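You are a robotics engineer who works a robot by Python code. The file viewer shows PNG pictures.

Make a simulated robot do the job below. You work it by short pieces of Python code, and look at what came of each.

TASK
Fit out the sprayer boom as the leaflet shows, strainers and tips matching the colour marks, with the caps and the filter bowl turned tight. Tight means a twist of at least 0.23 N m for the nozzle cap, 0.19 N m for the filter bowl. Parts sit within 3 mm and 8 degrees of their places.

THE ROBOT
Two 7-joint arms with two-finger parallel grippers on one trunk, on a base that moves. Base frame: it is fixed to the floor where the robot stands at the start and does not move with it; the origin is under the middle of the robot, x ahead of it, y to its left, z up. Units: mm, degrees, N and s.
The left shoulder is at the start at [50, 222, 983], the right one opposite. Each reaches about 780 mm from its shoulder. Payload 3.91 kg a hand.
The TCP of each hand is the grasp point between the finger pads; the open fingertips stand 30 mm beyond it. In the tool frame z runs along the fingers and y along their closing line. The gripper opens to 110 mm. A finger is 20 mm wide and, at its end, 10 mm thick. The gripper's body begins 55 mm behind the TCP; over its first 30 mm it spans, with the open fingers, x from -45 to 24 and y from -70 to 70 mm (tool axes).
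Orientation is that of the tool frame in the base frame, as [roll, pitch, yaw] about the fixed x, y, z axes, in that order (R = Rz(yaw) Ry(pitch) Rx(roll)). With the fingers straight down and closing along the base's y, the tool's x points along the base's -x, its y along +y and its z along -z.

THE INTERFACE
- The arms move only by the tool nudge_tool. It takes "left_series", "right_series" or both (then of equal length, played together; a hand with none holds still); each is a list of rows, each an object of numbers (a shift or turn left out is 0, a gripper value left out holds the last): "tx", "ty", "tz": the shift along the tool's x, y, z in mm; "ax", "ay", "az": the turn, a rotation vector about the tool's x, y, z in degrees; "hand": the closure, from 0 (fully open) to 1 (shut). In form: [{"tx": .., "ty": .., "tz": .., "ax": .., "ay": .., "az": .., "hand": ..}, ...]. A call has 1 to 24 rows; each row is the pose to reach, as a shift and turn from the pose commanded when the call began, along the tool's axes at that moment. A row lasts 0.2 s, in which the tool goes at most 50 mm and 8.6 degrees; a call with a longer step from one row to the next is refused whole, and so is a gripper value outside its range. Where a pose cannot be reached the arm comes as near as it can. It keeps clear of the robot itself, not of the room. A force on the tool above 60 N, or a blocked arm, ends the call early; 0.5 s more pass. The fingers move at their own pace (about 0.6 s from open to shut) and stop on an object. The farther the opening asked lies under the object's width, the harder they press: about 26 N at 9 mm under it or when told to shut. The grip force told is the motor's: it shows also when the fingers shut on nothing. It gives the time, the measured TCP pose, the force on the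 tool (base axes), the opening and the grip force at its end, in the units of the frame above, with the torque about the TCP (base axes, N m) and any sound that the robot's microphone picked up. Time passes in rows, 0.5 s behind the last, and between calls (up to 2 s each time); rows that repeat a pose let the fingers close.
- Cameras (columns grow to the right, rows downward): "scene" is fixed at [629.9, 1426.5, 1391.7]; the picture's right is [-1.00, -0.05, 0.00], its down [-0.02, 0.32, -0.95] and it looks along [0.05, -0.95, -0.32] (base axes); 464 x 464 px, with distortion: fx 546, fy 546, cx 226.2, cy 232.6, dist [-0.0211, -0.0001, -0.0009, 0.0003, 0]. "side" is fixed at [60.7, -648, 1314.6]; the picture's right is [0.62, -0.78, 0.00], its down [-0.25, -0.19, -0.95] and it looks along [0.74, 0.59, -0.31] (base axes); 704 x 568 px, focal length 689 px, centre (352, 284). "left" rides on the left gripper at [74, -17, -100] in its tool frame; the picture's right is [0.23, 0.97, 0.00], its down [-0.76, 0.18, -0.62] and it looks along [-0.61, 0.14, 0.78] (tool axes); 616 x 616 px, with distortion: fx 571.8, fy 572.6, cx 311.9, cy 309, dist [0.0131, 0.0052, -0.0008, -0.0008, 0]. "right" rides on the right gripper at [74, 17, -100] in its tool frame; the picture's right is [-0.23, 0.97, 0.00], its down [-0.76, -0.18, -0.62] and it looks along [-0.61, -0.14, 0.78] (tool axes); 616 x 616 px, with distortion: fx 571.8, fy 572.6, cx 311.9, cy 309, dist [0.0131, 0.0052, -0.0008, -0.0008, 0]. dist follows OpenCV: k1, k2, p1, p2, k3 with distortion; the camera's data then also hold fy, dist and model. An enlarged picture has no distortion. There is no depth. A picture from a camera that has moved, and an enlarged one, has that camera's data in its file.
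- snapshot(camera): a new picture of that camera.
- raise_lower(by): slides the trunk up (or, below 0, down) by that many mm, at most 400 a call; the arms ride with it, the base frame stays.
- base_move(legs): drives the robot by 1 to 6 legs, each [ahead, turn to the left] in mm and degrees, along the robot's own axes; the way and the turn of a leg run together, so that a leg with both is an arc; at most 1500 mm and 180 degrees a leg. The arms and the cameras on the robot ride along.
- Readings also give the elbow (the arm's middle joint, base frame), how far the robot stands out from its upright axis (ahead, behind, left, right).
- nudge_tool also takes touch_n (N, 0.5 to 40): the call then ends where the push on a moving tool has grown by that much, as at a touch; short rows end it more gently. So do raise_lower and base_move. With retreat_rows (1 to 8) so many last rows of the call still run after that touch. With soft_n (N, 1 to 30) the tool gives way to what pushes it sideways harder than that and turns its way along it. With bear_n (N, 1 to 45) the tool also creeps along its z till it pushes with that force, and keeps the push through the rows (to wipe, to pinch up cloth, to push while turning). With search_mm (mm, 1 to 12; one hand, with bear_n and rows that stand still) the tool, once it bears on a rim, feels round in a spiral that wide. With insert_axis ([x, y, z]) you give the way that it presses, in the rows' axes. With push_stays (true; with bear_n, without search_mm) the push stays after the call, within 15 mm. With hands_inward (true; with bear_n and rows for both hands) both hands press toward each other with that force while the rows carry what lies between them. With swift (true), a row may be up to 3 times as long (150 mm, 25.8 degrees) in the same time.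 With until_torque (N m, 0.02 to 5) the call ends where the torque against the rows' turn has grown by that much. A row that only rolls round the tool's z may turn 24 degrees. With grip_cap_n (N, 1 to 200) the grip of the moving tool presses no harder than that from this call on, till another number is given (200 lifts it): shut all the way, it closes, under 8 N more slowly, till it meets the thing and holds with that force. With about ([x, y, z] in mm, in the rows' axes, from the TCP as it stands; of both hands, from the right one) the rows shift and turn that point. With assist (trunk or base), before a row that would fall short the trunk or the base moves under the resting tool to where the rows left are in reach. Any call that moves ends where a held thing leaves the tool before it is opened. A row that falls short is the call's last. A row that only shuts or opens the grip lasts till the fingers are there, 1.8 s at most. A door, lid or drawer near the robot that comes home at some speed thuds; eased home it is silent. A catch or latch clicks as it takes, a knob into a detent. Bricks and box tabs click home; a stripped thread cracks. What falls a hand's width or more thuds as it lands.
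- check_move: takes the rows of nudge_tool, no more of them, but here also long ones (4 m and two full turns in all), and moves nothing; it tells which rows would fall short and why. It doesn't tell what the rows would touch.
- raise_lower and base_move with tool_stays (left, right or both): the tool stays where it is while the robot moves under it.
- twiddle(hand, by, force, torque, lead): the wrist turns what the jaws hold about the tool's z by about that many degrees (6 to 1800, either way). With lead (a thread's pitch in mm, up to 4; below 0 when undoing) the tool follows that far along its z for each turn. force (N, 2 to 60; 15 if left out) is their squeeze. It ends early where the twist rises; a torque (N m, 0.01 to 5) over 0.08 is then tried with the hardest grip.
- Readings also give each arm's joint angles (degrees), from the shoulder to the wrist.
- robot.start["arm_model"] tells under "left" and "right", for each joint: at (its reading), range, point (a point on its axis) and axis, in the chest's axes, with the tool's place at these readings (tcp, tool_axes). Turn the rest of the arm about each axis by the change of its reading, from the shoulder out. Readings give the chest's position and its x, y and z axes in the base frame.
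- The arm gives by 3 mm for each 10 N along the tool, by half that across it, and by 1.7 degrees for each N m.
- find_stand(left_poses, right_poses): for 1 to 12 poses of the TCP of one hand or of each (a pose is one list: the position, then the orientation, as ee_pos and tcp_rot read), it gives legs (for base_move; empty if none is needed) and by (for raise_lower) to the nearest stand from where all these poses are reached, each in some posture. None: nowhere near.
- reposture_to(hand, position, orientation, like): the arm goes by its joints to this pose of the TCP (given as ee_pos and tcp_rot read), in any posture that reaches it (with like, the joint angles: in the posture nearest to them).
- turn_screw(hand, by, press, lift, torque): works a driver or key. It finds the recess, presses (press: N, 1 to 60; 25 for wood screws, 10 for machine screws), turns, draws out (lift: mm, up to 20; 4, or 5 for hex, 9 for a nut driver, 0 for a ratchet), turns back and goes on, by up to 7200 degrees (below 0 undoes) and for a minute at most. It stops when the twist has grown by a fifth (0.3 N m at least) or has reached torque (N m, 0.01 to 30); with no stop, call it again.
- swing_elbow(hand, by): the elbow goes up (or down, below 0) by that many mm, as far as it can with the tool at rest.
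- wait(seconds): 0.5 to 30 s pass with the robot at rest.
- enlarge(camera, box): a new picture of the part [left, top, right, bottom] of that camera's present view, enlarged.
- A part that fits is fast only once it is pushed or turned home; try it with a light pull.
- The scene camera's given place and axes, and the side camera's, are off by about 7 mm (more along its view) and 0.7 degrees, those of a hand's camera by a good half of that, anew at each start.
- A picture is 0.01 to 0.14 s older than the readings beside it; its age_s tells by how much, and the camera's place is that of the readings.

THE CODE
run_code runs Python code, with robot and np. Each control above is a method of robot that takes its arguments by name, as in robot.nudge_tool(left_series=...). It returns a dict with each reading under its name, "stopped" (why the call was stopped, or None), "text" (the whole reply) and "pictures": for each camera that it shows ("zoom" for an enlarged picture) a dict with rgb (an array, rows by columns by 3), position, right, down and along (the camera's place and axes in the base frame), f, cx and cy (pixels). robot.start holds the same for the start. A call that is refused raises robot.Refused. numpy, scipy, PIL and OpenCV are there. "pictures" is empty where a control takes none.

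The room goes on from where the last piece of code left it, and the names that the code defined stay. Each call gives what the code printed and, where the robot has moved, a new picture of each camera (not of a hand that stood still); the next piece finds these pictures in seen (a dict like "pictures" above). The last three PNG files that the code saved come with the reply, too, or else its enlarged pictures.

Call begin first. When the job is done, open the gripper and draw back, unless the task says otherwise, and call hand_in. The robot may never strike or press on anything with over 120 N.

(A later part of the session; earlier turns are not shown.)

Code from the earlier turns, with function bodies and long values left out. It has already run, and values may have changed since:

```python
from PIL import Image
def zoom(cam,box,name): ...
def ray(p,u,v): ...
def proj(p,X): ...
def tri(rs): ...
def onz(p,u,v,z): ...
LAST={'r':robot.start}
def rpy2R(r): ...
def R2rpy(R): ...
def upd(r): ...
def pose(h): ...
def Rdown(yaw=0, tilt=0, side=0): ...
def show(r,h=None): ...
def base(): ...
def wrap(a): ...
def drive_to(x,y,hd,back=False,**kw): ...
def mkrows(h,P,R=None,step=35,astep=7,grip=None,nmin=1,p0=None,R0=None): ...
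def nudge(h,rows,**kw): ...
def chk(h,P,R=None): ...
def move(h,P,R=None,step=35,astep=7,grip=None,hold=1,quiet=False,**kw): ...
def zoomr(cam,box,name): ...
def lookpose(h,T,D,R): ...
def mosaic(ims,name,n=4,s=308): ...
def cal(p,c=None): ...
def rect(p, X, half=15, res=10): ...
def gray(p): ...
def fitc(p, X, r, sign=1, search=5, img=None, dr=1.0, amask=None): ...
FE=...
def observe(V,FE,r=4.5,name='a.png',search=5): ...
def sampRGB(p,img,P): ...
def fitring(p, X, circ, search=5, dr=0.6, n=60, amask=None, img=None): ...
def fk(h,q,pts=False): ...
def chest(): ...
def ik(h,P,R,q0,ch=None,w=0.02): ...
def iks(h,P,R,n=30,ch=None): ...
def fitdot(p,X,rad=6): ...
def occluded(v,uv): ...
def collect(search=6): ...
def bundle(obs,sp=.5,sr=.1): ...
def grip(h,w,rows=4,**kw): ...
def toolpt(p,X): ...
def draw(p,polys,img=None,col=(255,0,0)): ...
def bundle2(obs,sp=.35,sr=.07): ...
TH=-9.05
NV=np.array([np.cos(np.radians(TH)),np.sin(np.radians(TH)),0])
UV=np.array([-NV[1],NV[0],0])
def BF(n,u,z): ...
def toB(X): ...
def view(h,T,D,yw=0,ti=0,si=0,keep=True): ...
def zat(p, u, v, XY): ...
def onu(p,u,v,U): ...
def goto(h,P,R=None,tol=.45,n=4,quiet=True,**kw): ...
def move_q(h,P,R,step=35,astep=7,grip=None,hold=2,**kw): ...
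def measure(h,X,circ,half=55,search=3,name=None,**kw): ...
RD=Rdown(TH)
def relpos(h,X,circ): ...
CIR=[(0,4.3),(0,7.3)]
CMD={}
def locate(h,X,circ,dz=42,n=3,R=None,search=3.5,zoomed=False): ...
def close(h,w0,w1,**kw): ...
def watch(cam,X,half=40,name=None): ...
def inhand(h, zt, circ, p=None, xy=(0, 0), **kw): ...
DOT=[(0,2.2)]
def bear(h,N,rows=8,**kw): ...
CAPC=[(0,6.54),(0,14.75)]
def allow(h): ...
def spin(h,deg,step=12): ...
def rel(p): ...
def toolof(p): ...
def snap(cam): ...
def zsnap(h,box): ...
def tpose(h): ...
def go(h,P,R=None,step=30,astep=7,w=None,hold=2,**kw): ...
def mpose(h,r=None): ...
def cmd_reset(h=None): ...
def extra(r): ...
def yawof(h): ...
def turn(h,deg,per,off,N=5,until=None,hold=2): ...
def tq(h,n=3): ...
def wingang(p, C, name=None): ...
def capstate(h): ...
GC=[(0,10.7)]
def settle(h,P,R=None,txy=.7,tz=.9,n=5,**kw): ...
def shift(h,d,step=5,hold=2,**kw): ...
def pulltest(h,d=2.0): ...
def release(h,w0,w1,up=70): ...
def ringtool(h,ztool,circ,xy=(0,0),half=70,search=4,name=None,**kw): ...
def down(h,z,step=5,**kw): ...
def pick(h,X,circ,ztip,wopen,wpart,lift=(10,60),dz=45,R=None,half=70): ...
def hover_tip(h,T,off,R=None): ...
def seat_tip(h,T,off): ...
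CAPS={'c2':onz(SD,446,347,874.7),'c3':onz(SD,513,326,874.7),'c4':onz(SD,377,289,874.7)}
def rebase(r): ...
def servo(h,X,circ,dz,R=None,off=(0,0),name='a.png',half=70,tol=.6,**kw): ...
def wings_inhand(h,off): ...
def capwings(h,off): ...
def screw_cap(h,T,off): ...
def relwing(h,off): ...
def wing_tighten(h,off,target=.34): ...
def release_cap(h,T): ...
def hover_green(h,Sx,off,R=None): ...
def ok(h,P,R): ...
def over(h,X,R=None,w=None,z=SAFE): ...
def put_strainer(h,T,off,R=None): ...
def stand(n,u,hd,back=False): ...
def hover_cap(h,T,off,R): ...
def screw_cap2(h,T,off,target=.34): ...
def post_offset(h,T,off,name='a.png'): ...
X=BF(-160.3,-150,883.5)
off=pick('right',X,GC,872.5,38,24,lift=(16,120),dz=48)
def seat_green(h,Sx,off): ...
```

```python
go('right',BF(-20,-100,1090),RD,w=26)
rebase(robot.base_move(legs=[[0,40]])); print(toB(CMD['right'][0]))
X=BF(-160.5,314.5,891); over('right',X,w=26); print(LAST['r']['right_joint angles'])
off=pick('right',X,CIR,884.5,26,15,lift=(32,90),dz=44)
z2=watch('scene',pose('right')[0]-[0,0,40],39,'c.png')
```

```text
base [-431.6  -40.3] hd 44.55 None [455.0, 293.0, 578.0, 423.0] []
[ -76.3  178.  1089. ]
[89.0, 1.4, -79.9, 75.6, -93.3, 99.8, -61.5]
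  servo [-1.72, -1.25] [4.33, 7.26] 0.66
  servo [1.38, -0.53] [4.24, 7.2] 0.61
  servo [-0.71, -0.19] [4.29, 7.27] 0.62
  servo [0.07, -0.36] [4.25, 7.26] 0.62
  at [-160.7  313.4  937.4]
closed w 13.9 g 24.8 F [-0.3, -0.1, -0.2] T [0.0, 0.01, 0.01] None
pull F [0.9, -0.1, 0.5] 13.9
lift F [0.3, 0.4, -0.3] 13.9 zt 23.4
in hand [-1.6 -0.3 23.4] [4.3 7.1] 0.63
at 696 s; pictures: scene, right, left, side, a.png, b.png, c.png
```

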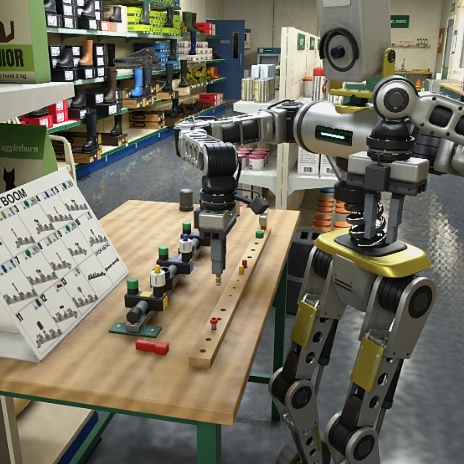

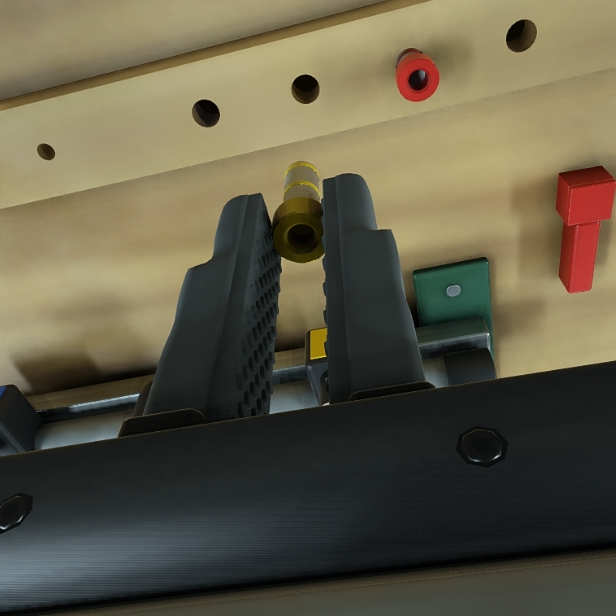

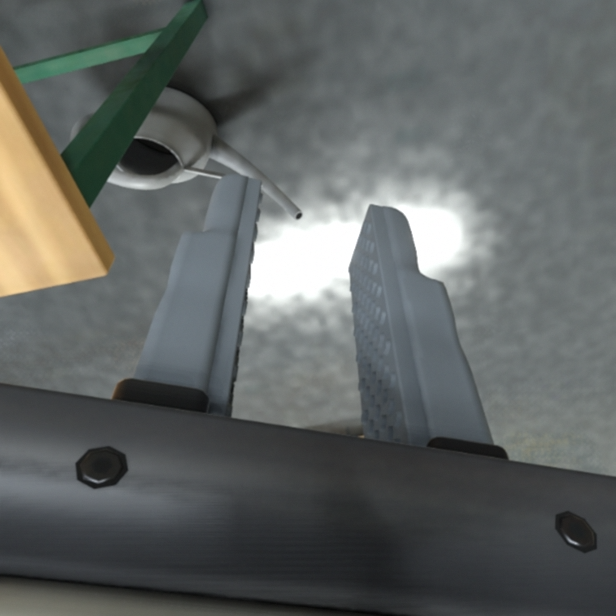

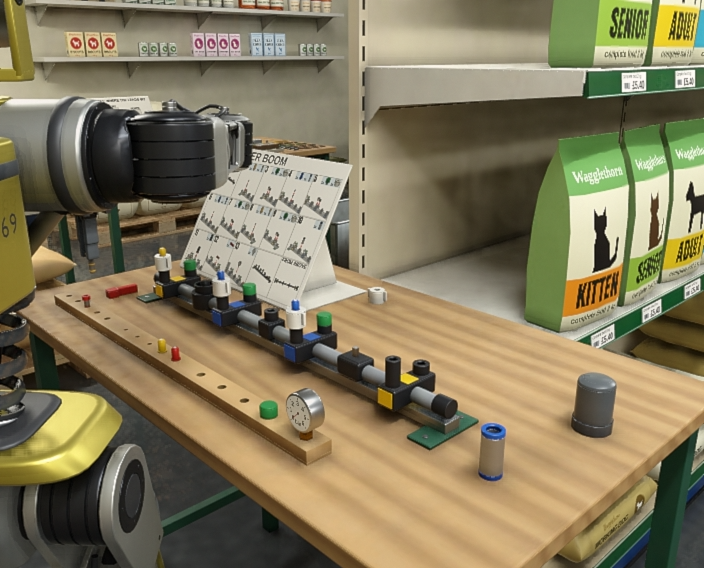

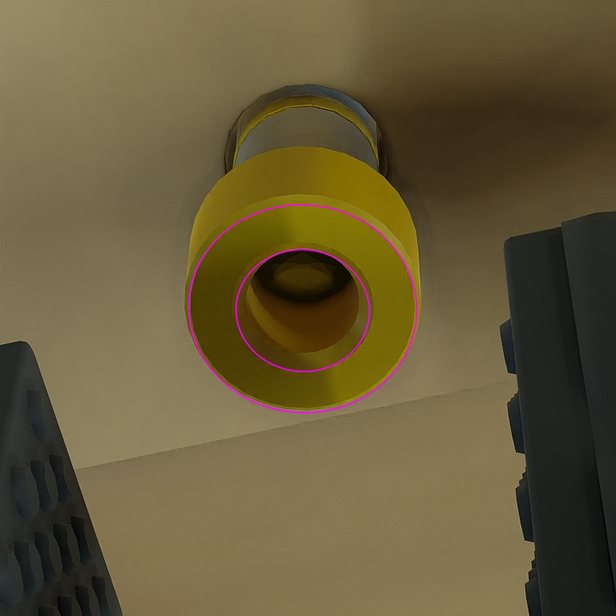

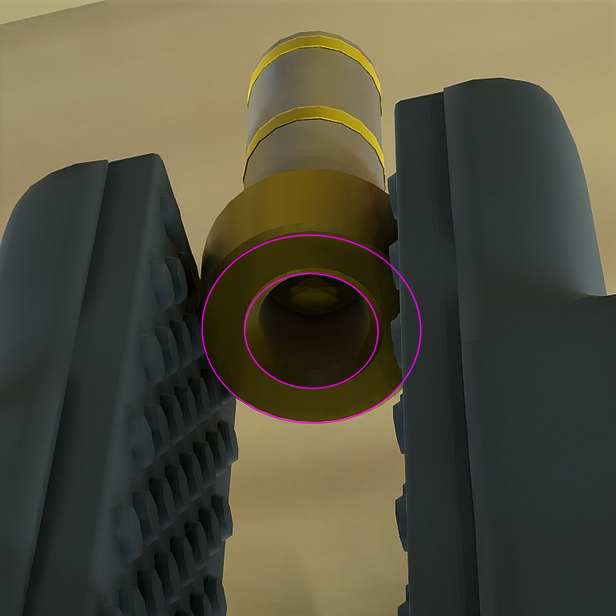

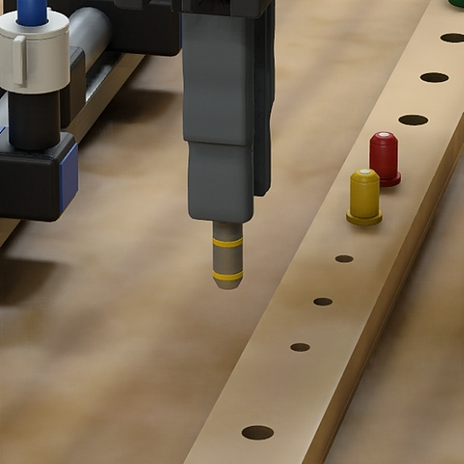

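```python
off=np.array([-.5,-.2,22.3])
go('right',CMD['right'][0]+[0,0,80]); go('right',BF(-70,170,1090),Rdown(TH+25))
rebase(robot.base_move(legs=[[0,-35]])); print(toB(CMD['right'][0]))
put_strainer('right',FE['T4'],off)
```

```text
base [-434.   -38.9] hd 9.350000000000001 None [455.0, 293.0, 578.0, 435.0] []
[ -16.1  -81.3 1088.8]
  servo [-0.38, 1.36] [6.74, 10.23] 0.79
  servo [-1.23, -0.58] [6.81, 10.21] 0.87
  servo [0.39, -0.2] [6.79, 10.3] 0.82
  at [ -26.5 -299.8 1027.1]
STOP stopped in row 13 (right hand): the force on the tool changed by as much as was asked; the commanded pose now lies on the row's line, as far along as the tool got []
in to 970.142693490404 [0.5, 0.7, 0.6] ["stopped in row 13 (right hand): the force on the tool changed by as much as was asked; the commanded pose now lies on the row's line, as far along as the tool got"]
at 714 s; pictures: scene, right, left, side, a.png, b.png, c.png
```

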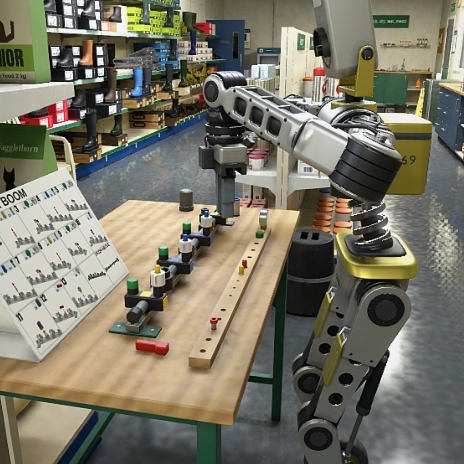

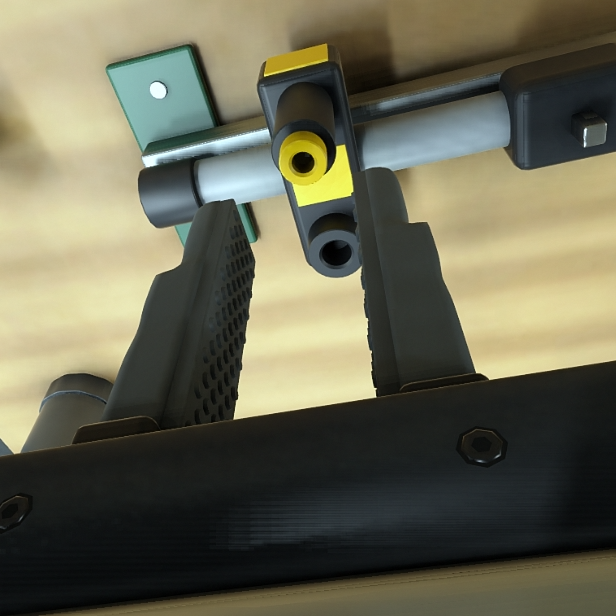

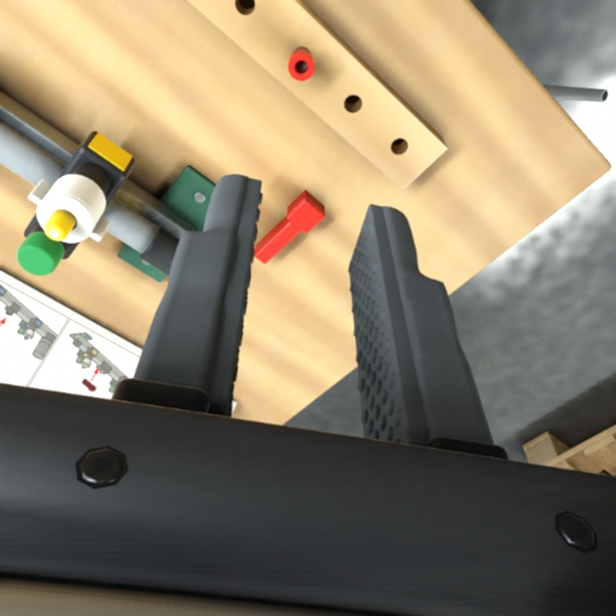

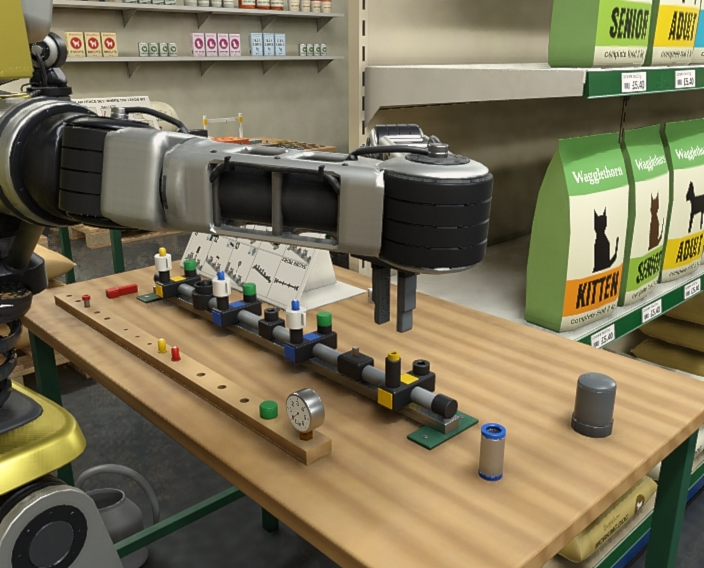

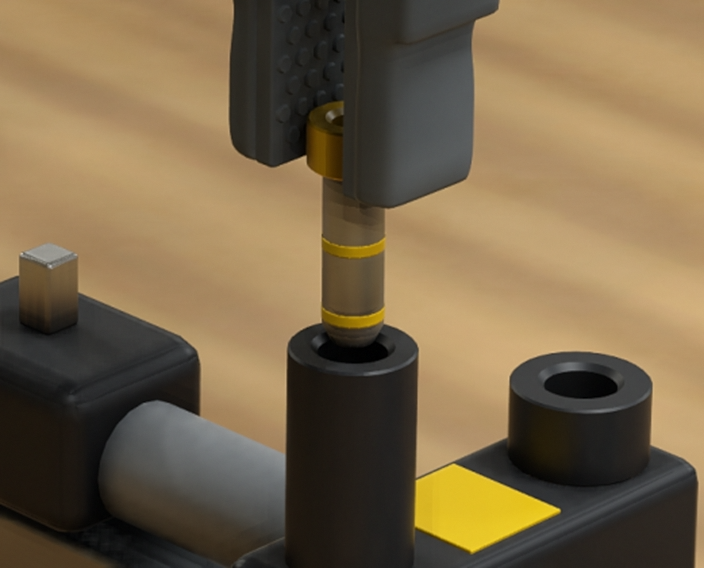

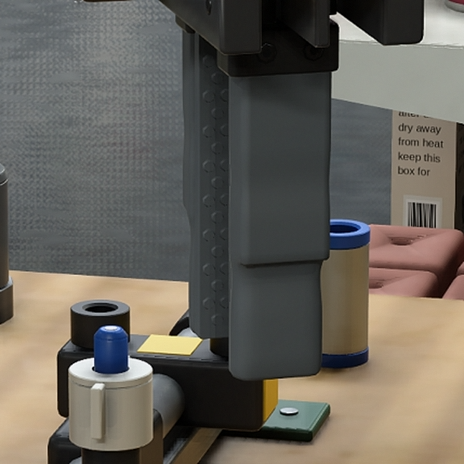

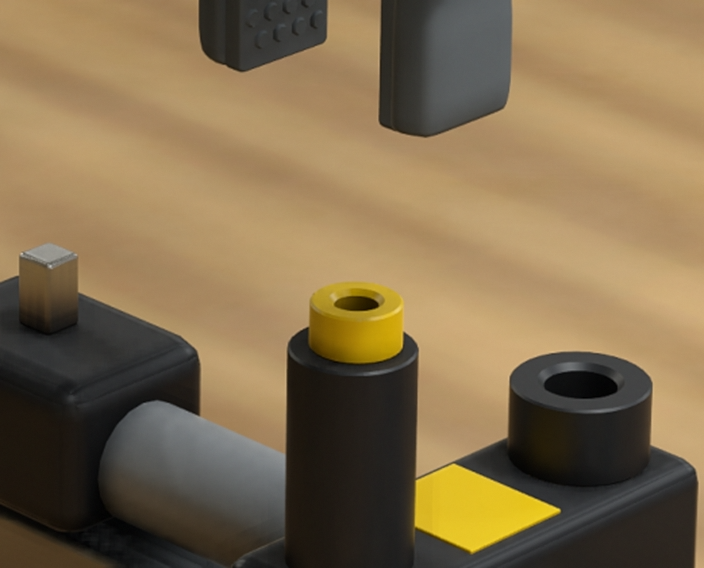

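```python
go('left',BF(-260,380,1135),Rdown(TH+45))
X=BF(-160.8,73.2,890); over('right',X,w=24); print(LAST['r']['right_joint angles'])
off=pick('right',X,DOT,875,24,12,lift=(10,100))
off=off+[1.2,0,-1]
hover_tip('right',FE['T4'],off)
```

```text
[87.1, 1.7, -80.3, 107.8, -90.0, 100.1, -64.7]
  servo [-0.72, -0.31] [2.16] 1.0
  servo [0.06, 0.29] [2.16] 1.0
  at [-160.2   73.5  937.8]
closed w 10.7 g 25.5 F [0.6, 4.4, 0.2] T [0.14, 0.03, 0.02] None
pull F [-0.4, -0.1, 0.5] 10.6
lift F [-0.5, 0.5, 0.2] 10.6 zt 15.0
in hand [-0.1 -0.1 15. ] [2.1] 1.0
  servo [-1.15, 0.11] [4.21, 7.38] 0.51
  servo [0.07, 0.13] [4.21, 7.36] 0.53
  at [ -26.5 -300.3 1024.6]
at 739 s; pictures: scene, right, left, side, a.png, b.png, c.png
```

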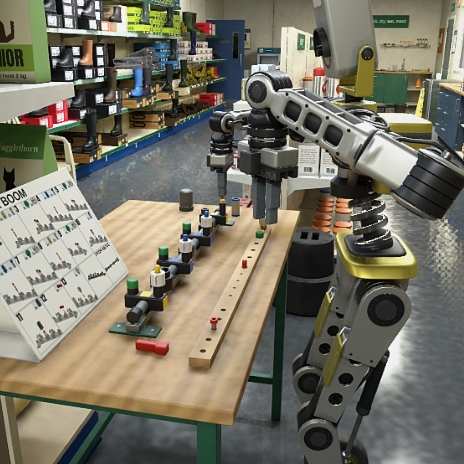

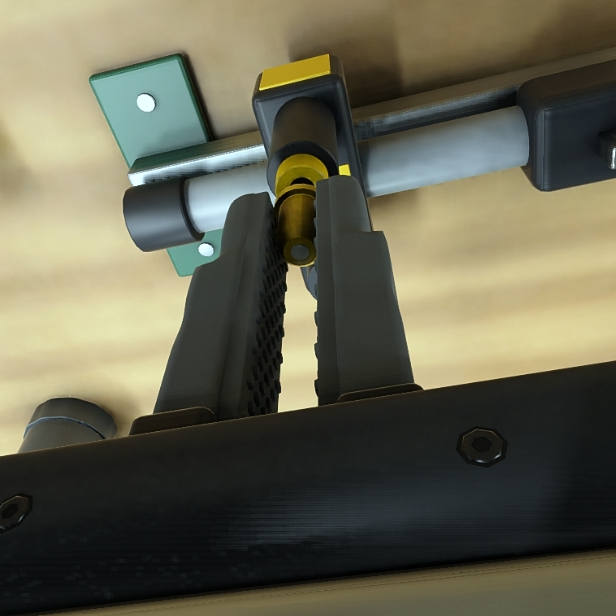

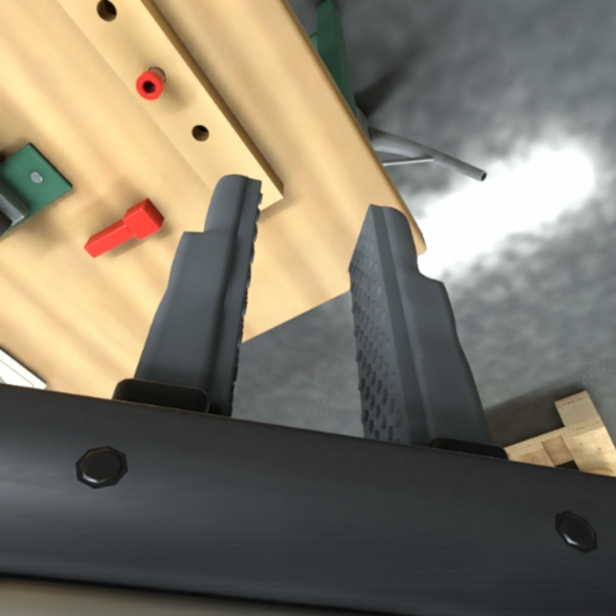

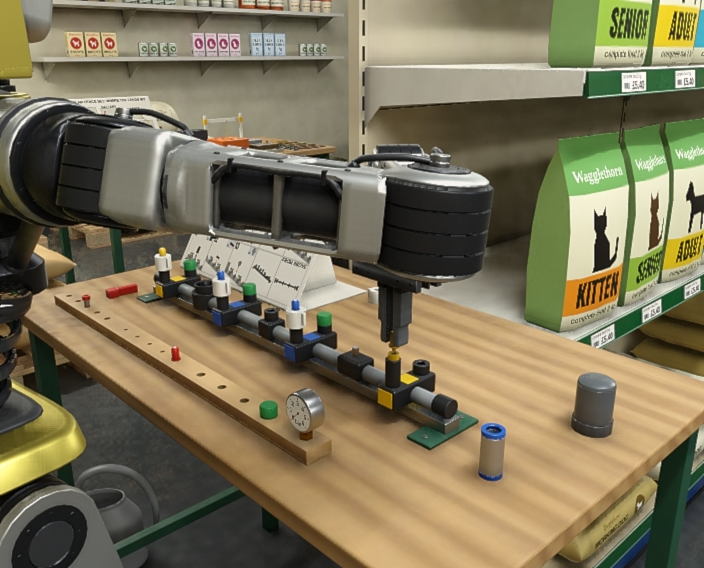

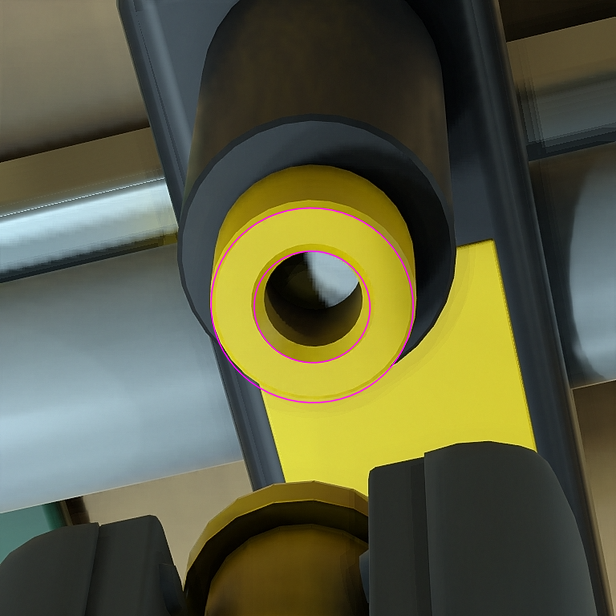

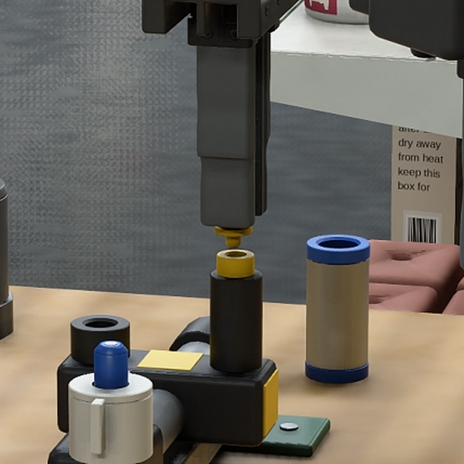

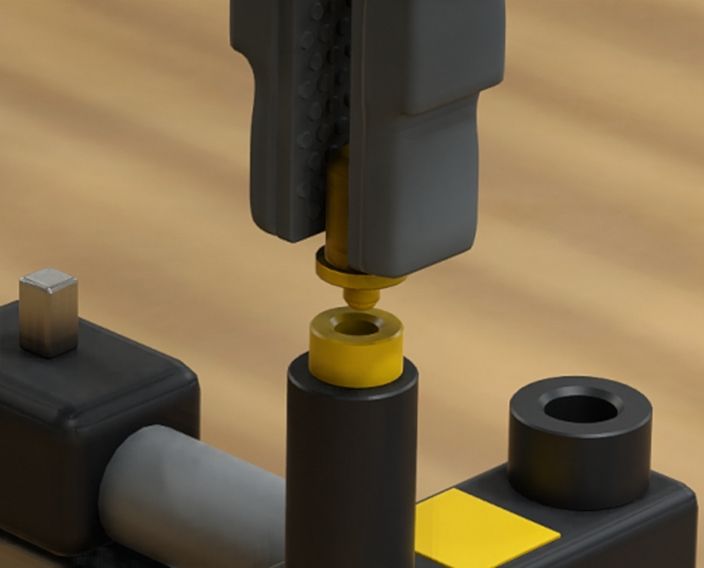

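```python
shift('right',-.8*NV)
watch('side',FE['T4']+[0,0,15],35,'a.png')
seat_tip('right',FE['T4'],off)
```

```text
bear 10 moved [-2.2  0.3 -7.3] z 984.1 F [-1.2, -1.6, 11.5] [-0.91, -0.39, 6.89] T [-0.05, 0.05, 0.0] w 10.6 None []
z 983.6138107304045 expected 983.0330237811319
at 745 s; pictures: scene, right, side, a.png, b.png, c.png
```

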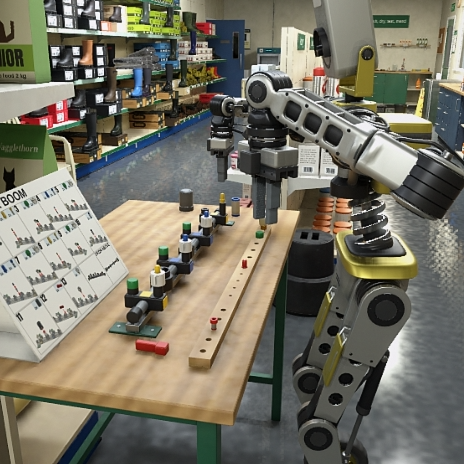

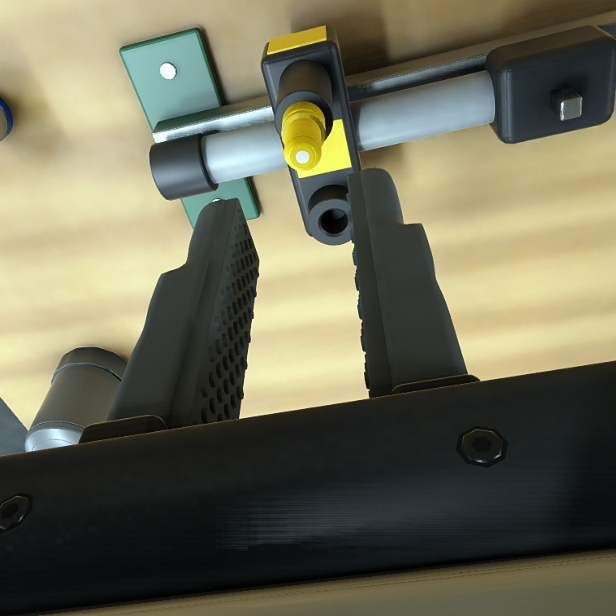

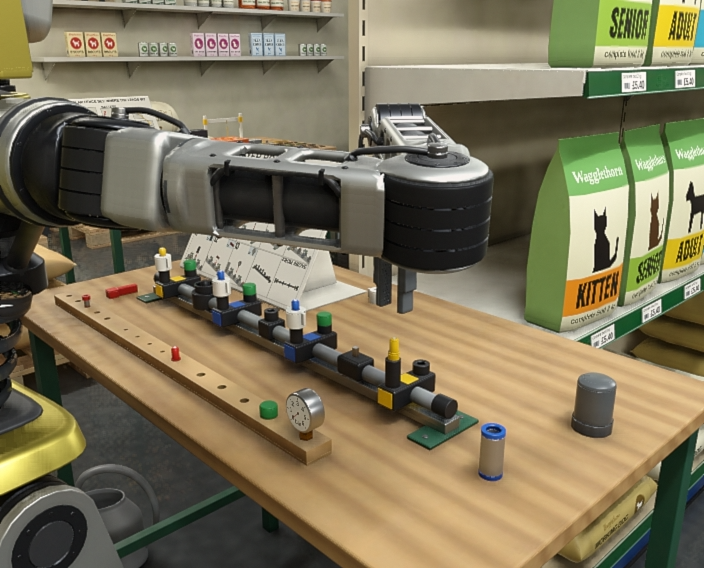

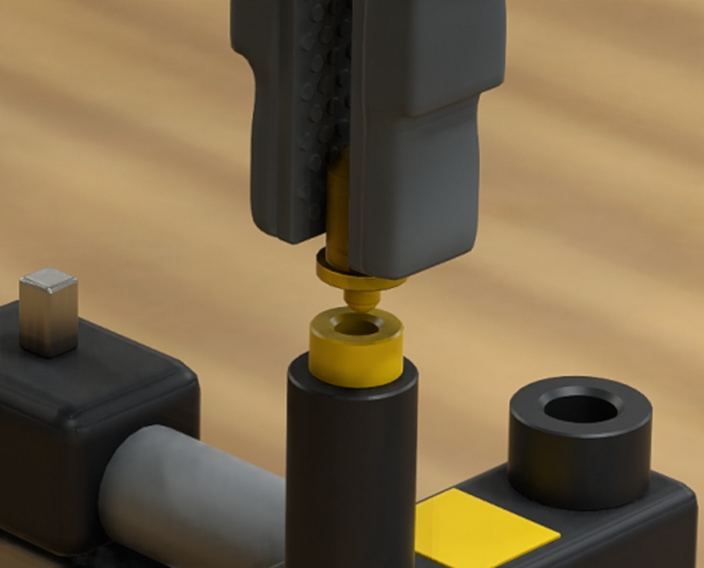

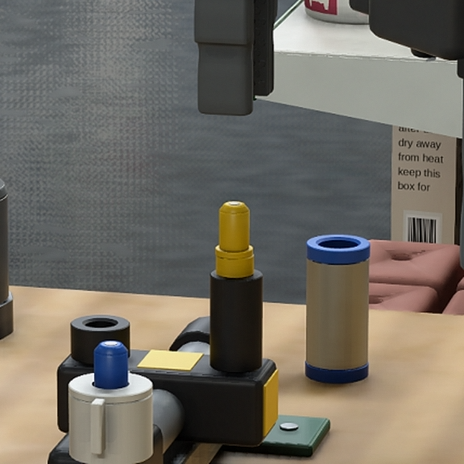

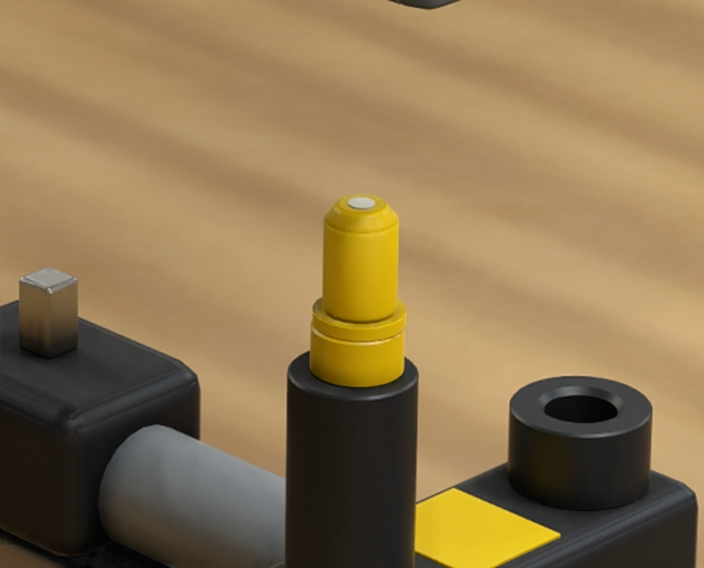

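```python
go('right',BF(-10,-330,1100),RD,w=50)
rebase(robot.base_move(legs=[[0,45]])); print(toB(CMD['right'][0]))
go('right',BF(150,-120,1080),Rdown(TH-20))
spin('right',-255)
R4=Rdown(TH+85,25)
Pg=np.array([CAPS['c4'][0],CAPS['c4'][1],865.5])-R4@np.array([0,0,22.])
print(toB(Pg)); 
ok('right',Pg+[0,0,120]-60*UV,R4)
go('right',Pg+[0,0,120]-60*UV,R4); show(LAST['r'],'right'); print(toB(LAST['r']['right_elbow']))
print(chk('right',Pg,R4)['text'])
```

```text
base [-436.1  -42.3] hd 54.150000000000006 None [419.0, 293.0, 581.0, 572.0] []
[  69.4   51.2 1098.3]
(["right joints allow a turn about the tool's z of: [20.0, -320.0]"], [74.4, 104.9, -66.9, 106.6, -83.7, 96.7, 151.9]) [179.9, 0.0, -104.2]
[290.6  34.5 885.4]
t=761.3 stop=None
 right pos [1097.0, 34.7, 1007.9] rot [-179.9, 25.3, -103.9] F [-0.3, -0.2, 0.6] T [-0.02, -0.01, -0.01] w 50.0 g 0.0 q [68.6, 83.1, -71.7, 66.0, -71.3, 70.2, 127.1]
[  41.9 -259.2 1200.3]
every row is in reach
at 761 s; pictures: scene, right, left, side
```

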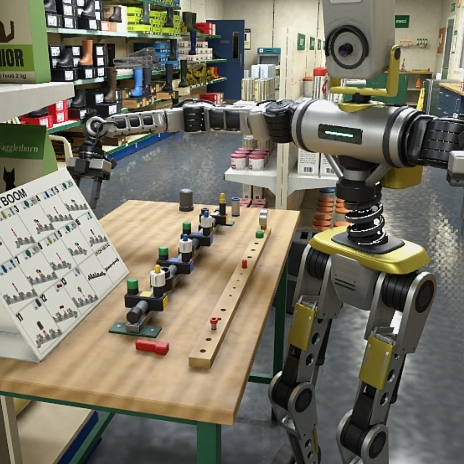

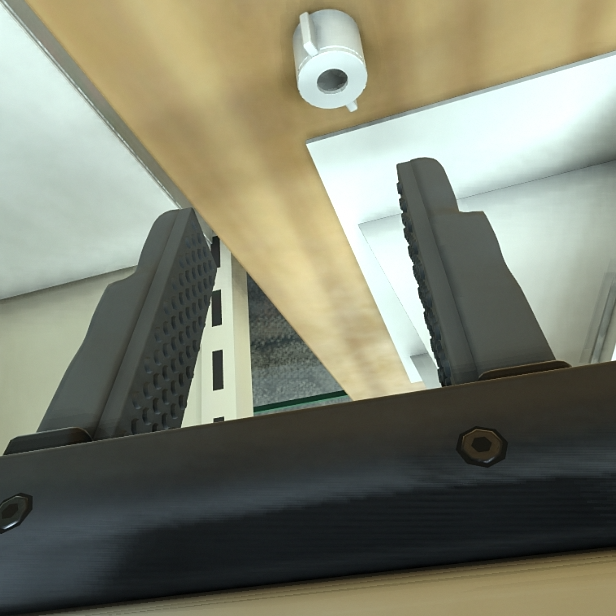

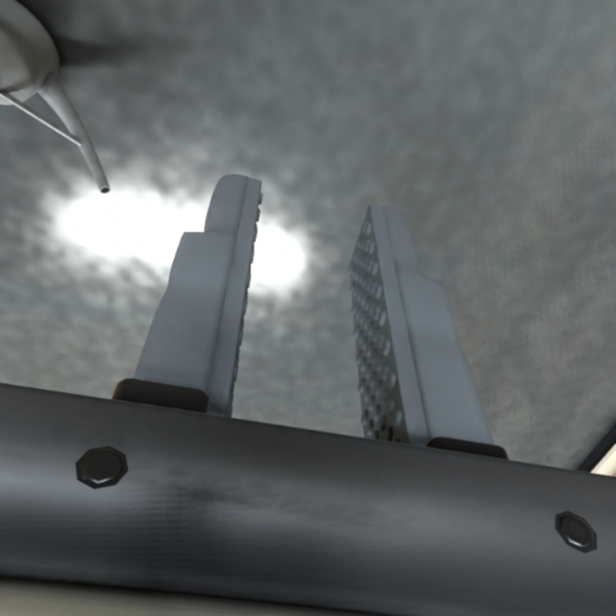

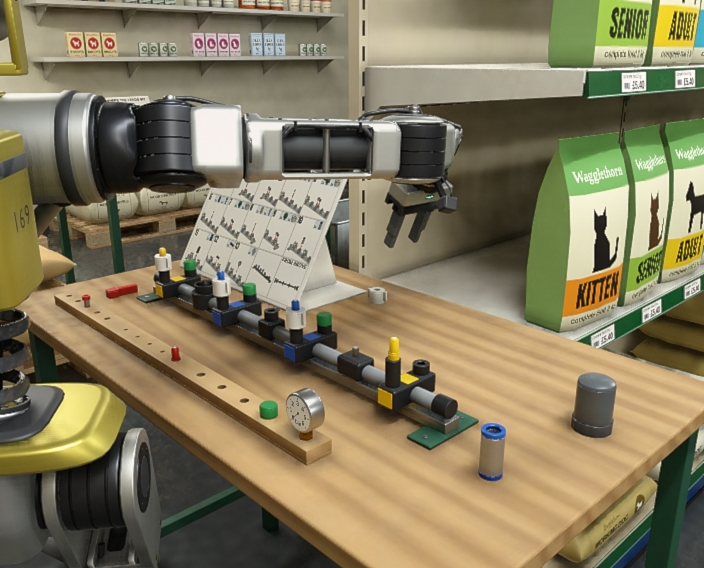

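```python
C,rs,q=measure('right',CAPS['c4'],CAPC,half=60,search=6); print(toB(C),rs,q)
print('leaflet foot corner',toB(onz(cal(snap('right')),306,143,851)))
Pg=np.array([C[0],C[1],865.5])-R4@np.array([0,0,22.])
go('right',Pg-R4[:,2]*45,R4,step=15); go('right',Pg-R4[:,2]*40,R4,step=15)
C,rs,q=measure('right',C,CAPC,half=90,search=4,name='a.png'); print(toB(C),rs,q)
Pg=np.array([C[0],C[1],865.5])-R4@np.array([0,0,22.])
r=go('right',Pg,R4,step=4,touch_n=4); show(r,'right')
watch('side',C,40,'b.png')
```

```text
[285.9  42.7 874.7] [ 6.6 14.9] 0.9333333333333333
leaflet foot corner [312.5  98.1 851. ]
[286.9  42.3 874.7] [ 6.7 14.8] 0.6916666666666667
t=766.5 stop=None
 right pos [1101.6, 91.4, 885.1] rot [-180.0, 25.1, -104.3] F [-0.1, -0.3, 0.8] T [0.04, -0.02, -0.01] w 50.0 g 0.0 q [61.0, 69.9, -80.6, 56.5, -66.4, 53.5, 124.2]
at 767 s; pictures: scene, right, side, a.png, b.png
```

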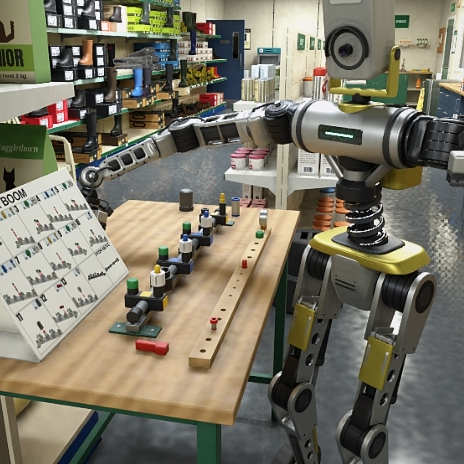

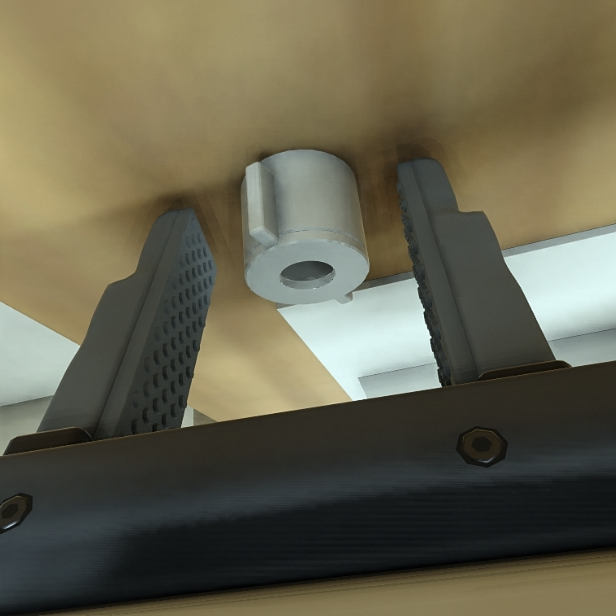

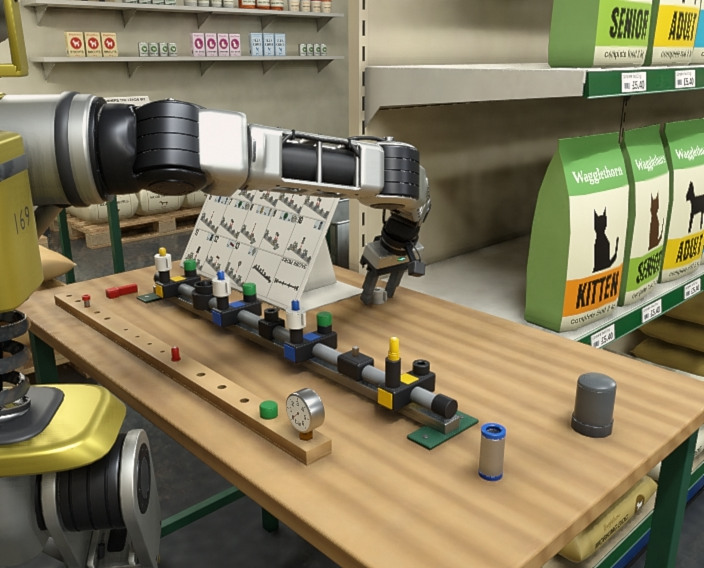

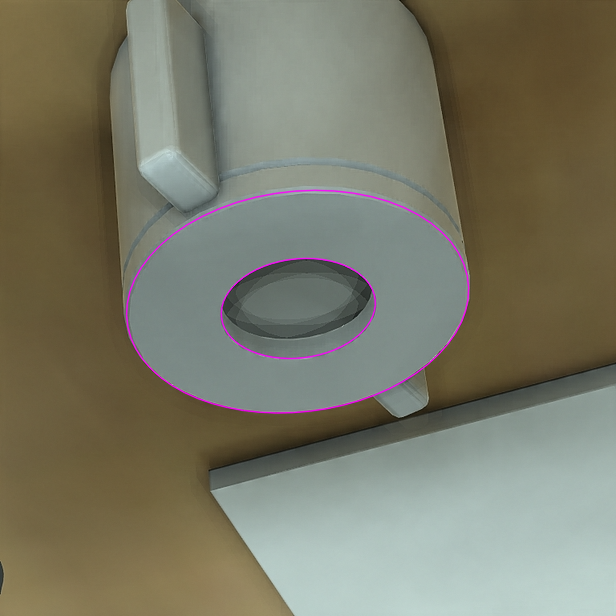

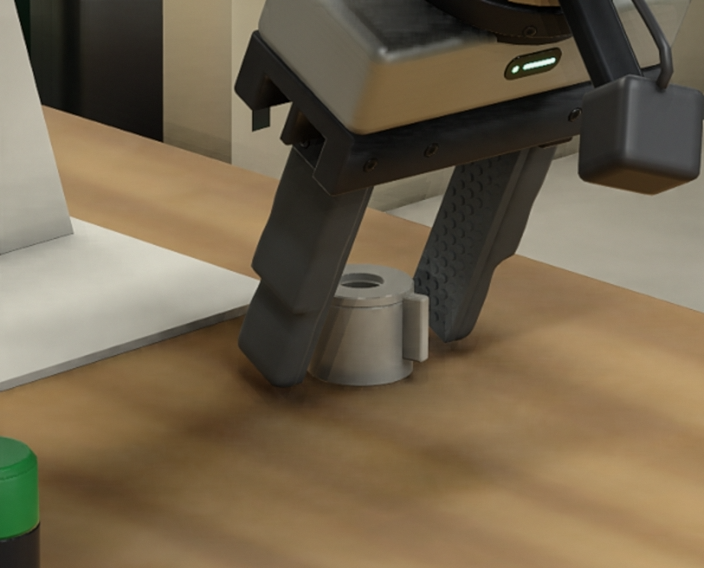

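```python
close('right',46,18)
zg=CMD['right'][0][2]
shift('right',[0,0,10]-3*UV,step=4); shift('right',[0,0,35]-50*UV,step=15)
PK=BF(180,-130,zg+45); ok('right',PK,R4)
go('right',PK,R4,step=20)
down('right',zg+6,step=8)
r=down('right',zg-4,step=1.5,touch_n=3); print(CMD['right'][0][2],zg,r['right_wrist_force'])
r=nudge('right',[{'hand':1-w/110} for w in (26,30,36,46,52,52)]); cmd_reset('right')
Xc=CMD['right'][0]+R4@np.array([0,0,22.]); Xc[2]=874.7
shift('right',-R4[:,2]*60,step=10); shift('right',[0,0,30],step=10)
C,rs,q=measure('right',Xc,CAPC,half=80,search=5,name='a.png'); print(toB(C),rs,q,wingang(snap('right'),C))
```

```text
closed w 28.4 g 24.7 F [-0.1, 0.2, 0.6] T [-0.02, 0.04, 0.0] None
STOP stopped in row 8 (right hand): the force on the tool changed by as much as was asked; the commanded pose now lies on the row's line, as far along as the tool got []
884.9715823193958 885.3317881096577 [-0.4, 0.7, 0.3]
[ 181.6 -119.8  874.7] [ 6.7 14.9] 0.975 -75.44999999999999
at 782 s; pictures: scene, right, side, a.png
```

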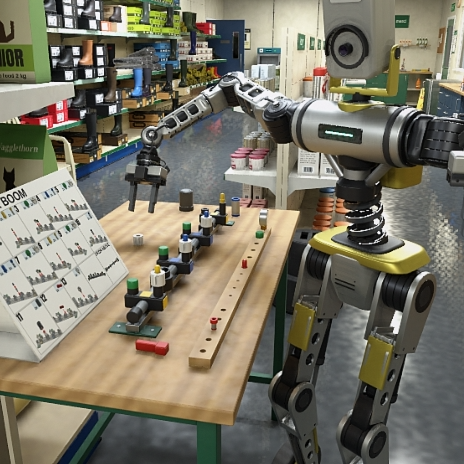

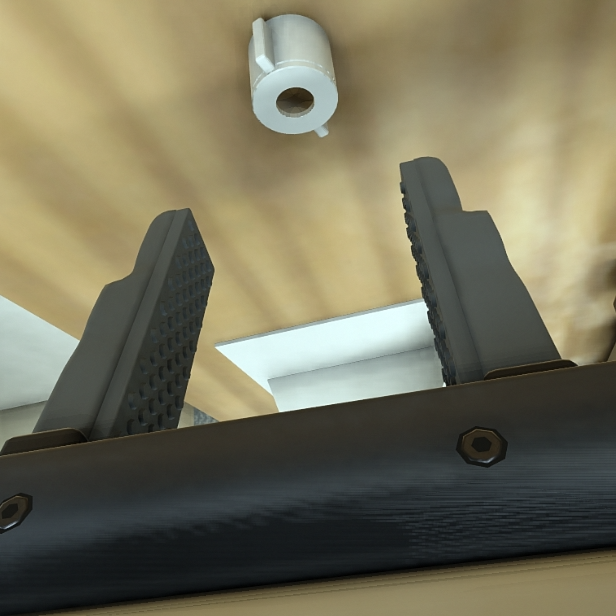

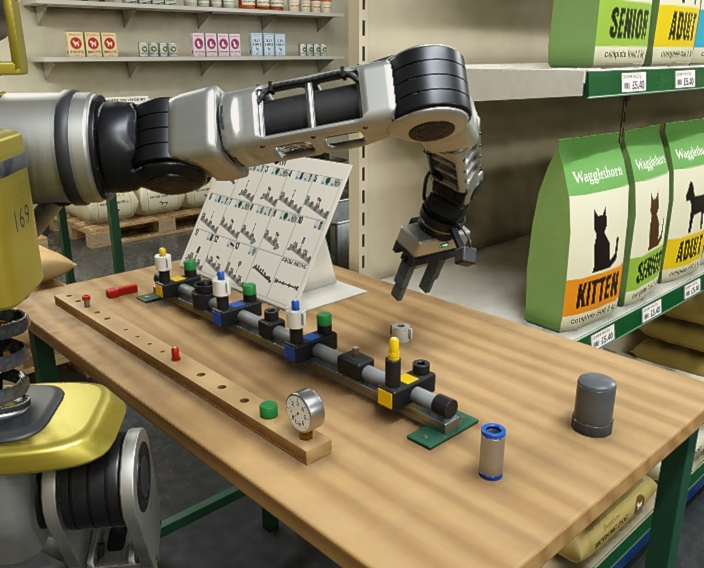

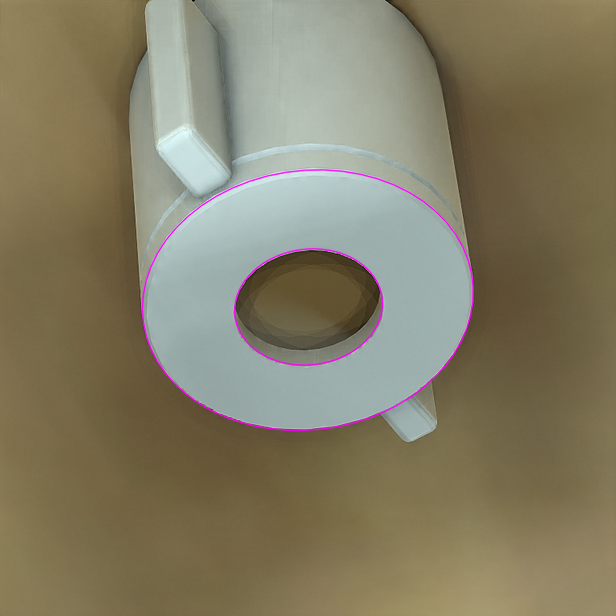

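```python
go('right',[C[0],C[1],1010],Rdown(TH+85),w=48)
spin('right',162.5)
R5=Rdown(TH-112.5)
off=pick('right',C,CAPC,854,48,29.8,lift=(10,120),R=R5,dz=48,half=90)
go('right',BF(100,-100,1080),R5); go('right',BF(40,60,1090),Rdown(TH+5))
rebase(robot.base_move(legs=[[0,-45]])); print(toB(CMD['right'][0]))
over('right',FE['T4'],Rdown(TH-37),z=1070)
def wingpic(h,off,name):
    z=zsnap(h,[200,160,400,360]); m,rs,q=inhand(h,off[2],CAPC,z,xy=off[:2]); Cc=toolpt(z,m)[0]
    Image.fromarray(rect(cal(z),Cc-[0,0,2.5],26,12)).save(name); print('auto',wingang(z,Cc),'hand',yawof(h)-TH,m)
wingpic('right',off,'c.png')
```

```text
(["right joints allow a turn about the tool's z of: [190.0, -150.0]"], [47.3, 104.2, -59.0, 100.2, -82.4, 77.6, -15.7]) [179.8, -0.2, 58.5]
  servo [-2.09, -0.97] [6.65, 14.75] 0.83
  servo [0.6, -0.15] [6.68, 14.86] 0.88
  servo [0.06, 0.61] [6.67, 14.79] 0.82
  servo [-0.33, 0.11] [6.68, 14.84] 0.85
  at [ 181.1 -121.2  924.9]
closed w 28.6 g 25.3 F [-0.1, 0.2, 0.6] T [0.01, 0.0, -0.03] None
pull F [0.5, -0.2, -0.5] 28.6
lift F [-0.1, 0.0, 0.3] 28.6 zt 9.2
in hand [-1.  -0.2  9.2] [ 6.7 14.7] 0.89
base [-433.7  -41.3] hd 8.75 None [418.0, 293.0, 581.0, 569.0] []
[ -28.1 -304.7 1091.1]
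auto 13.549999999999997 hand -36.94999999999999 [-1.  -0.2  9.2]
at 810 s; pictures: scene, right, left, side, a.png, b.png, c.png
```

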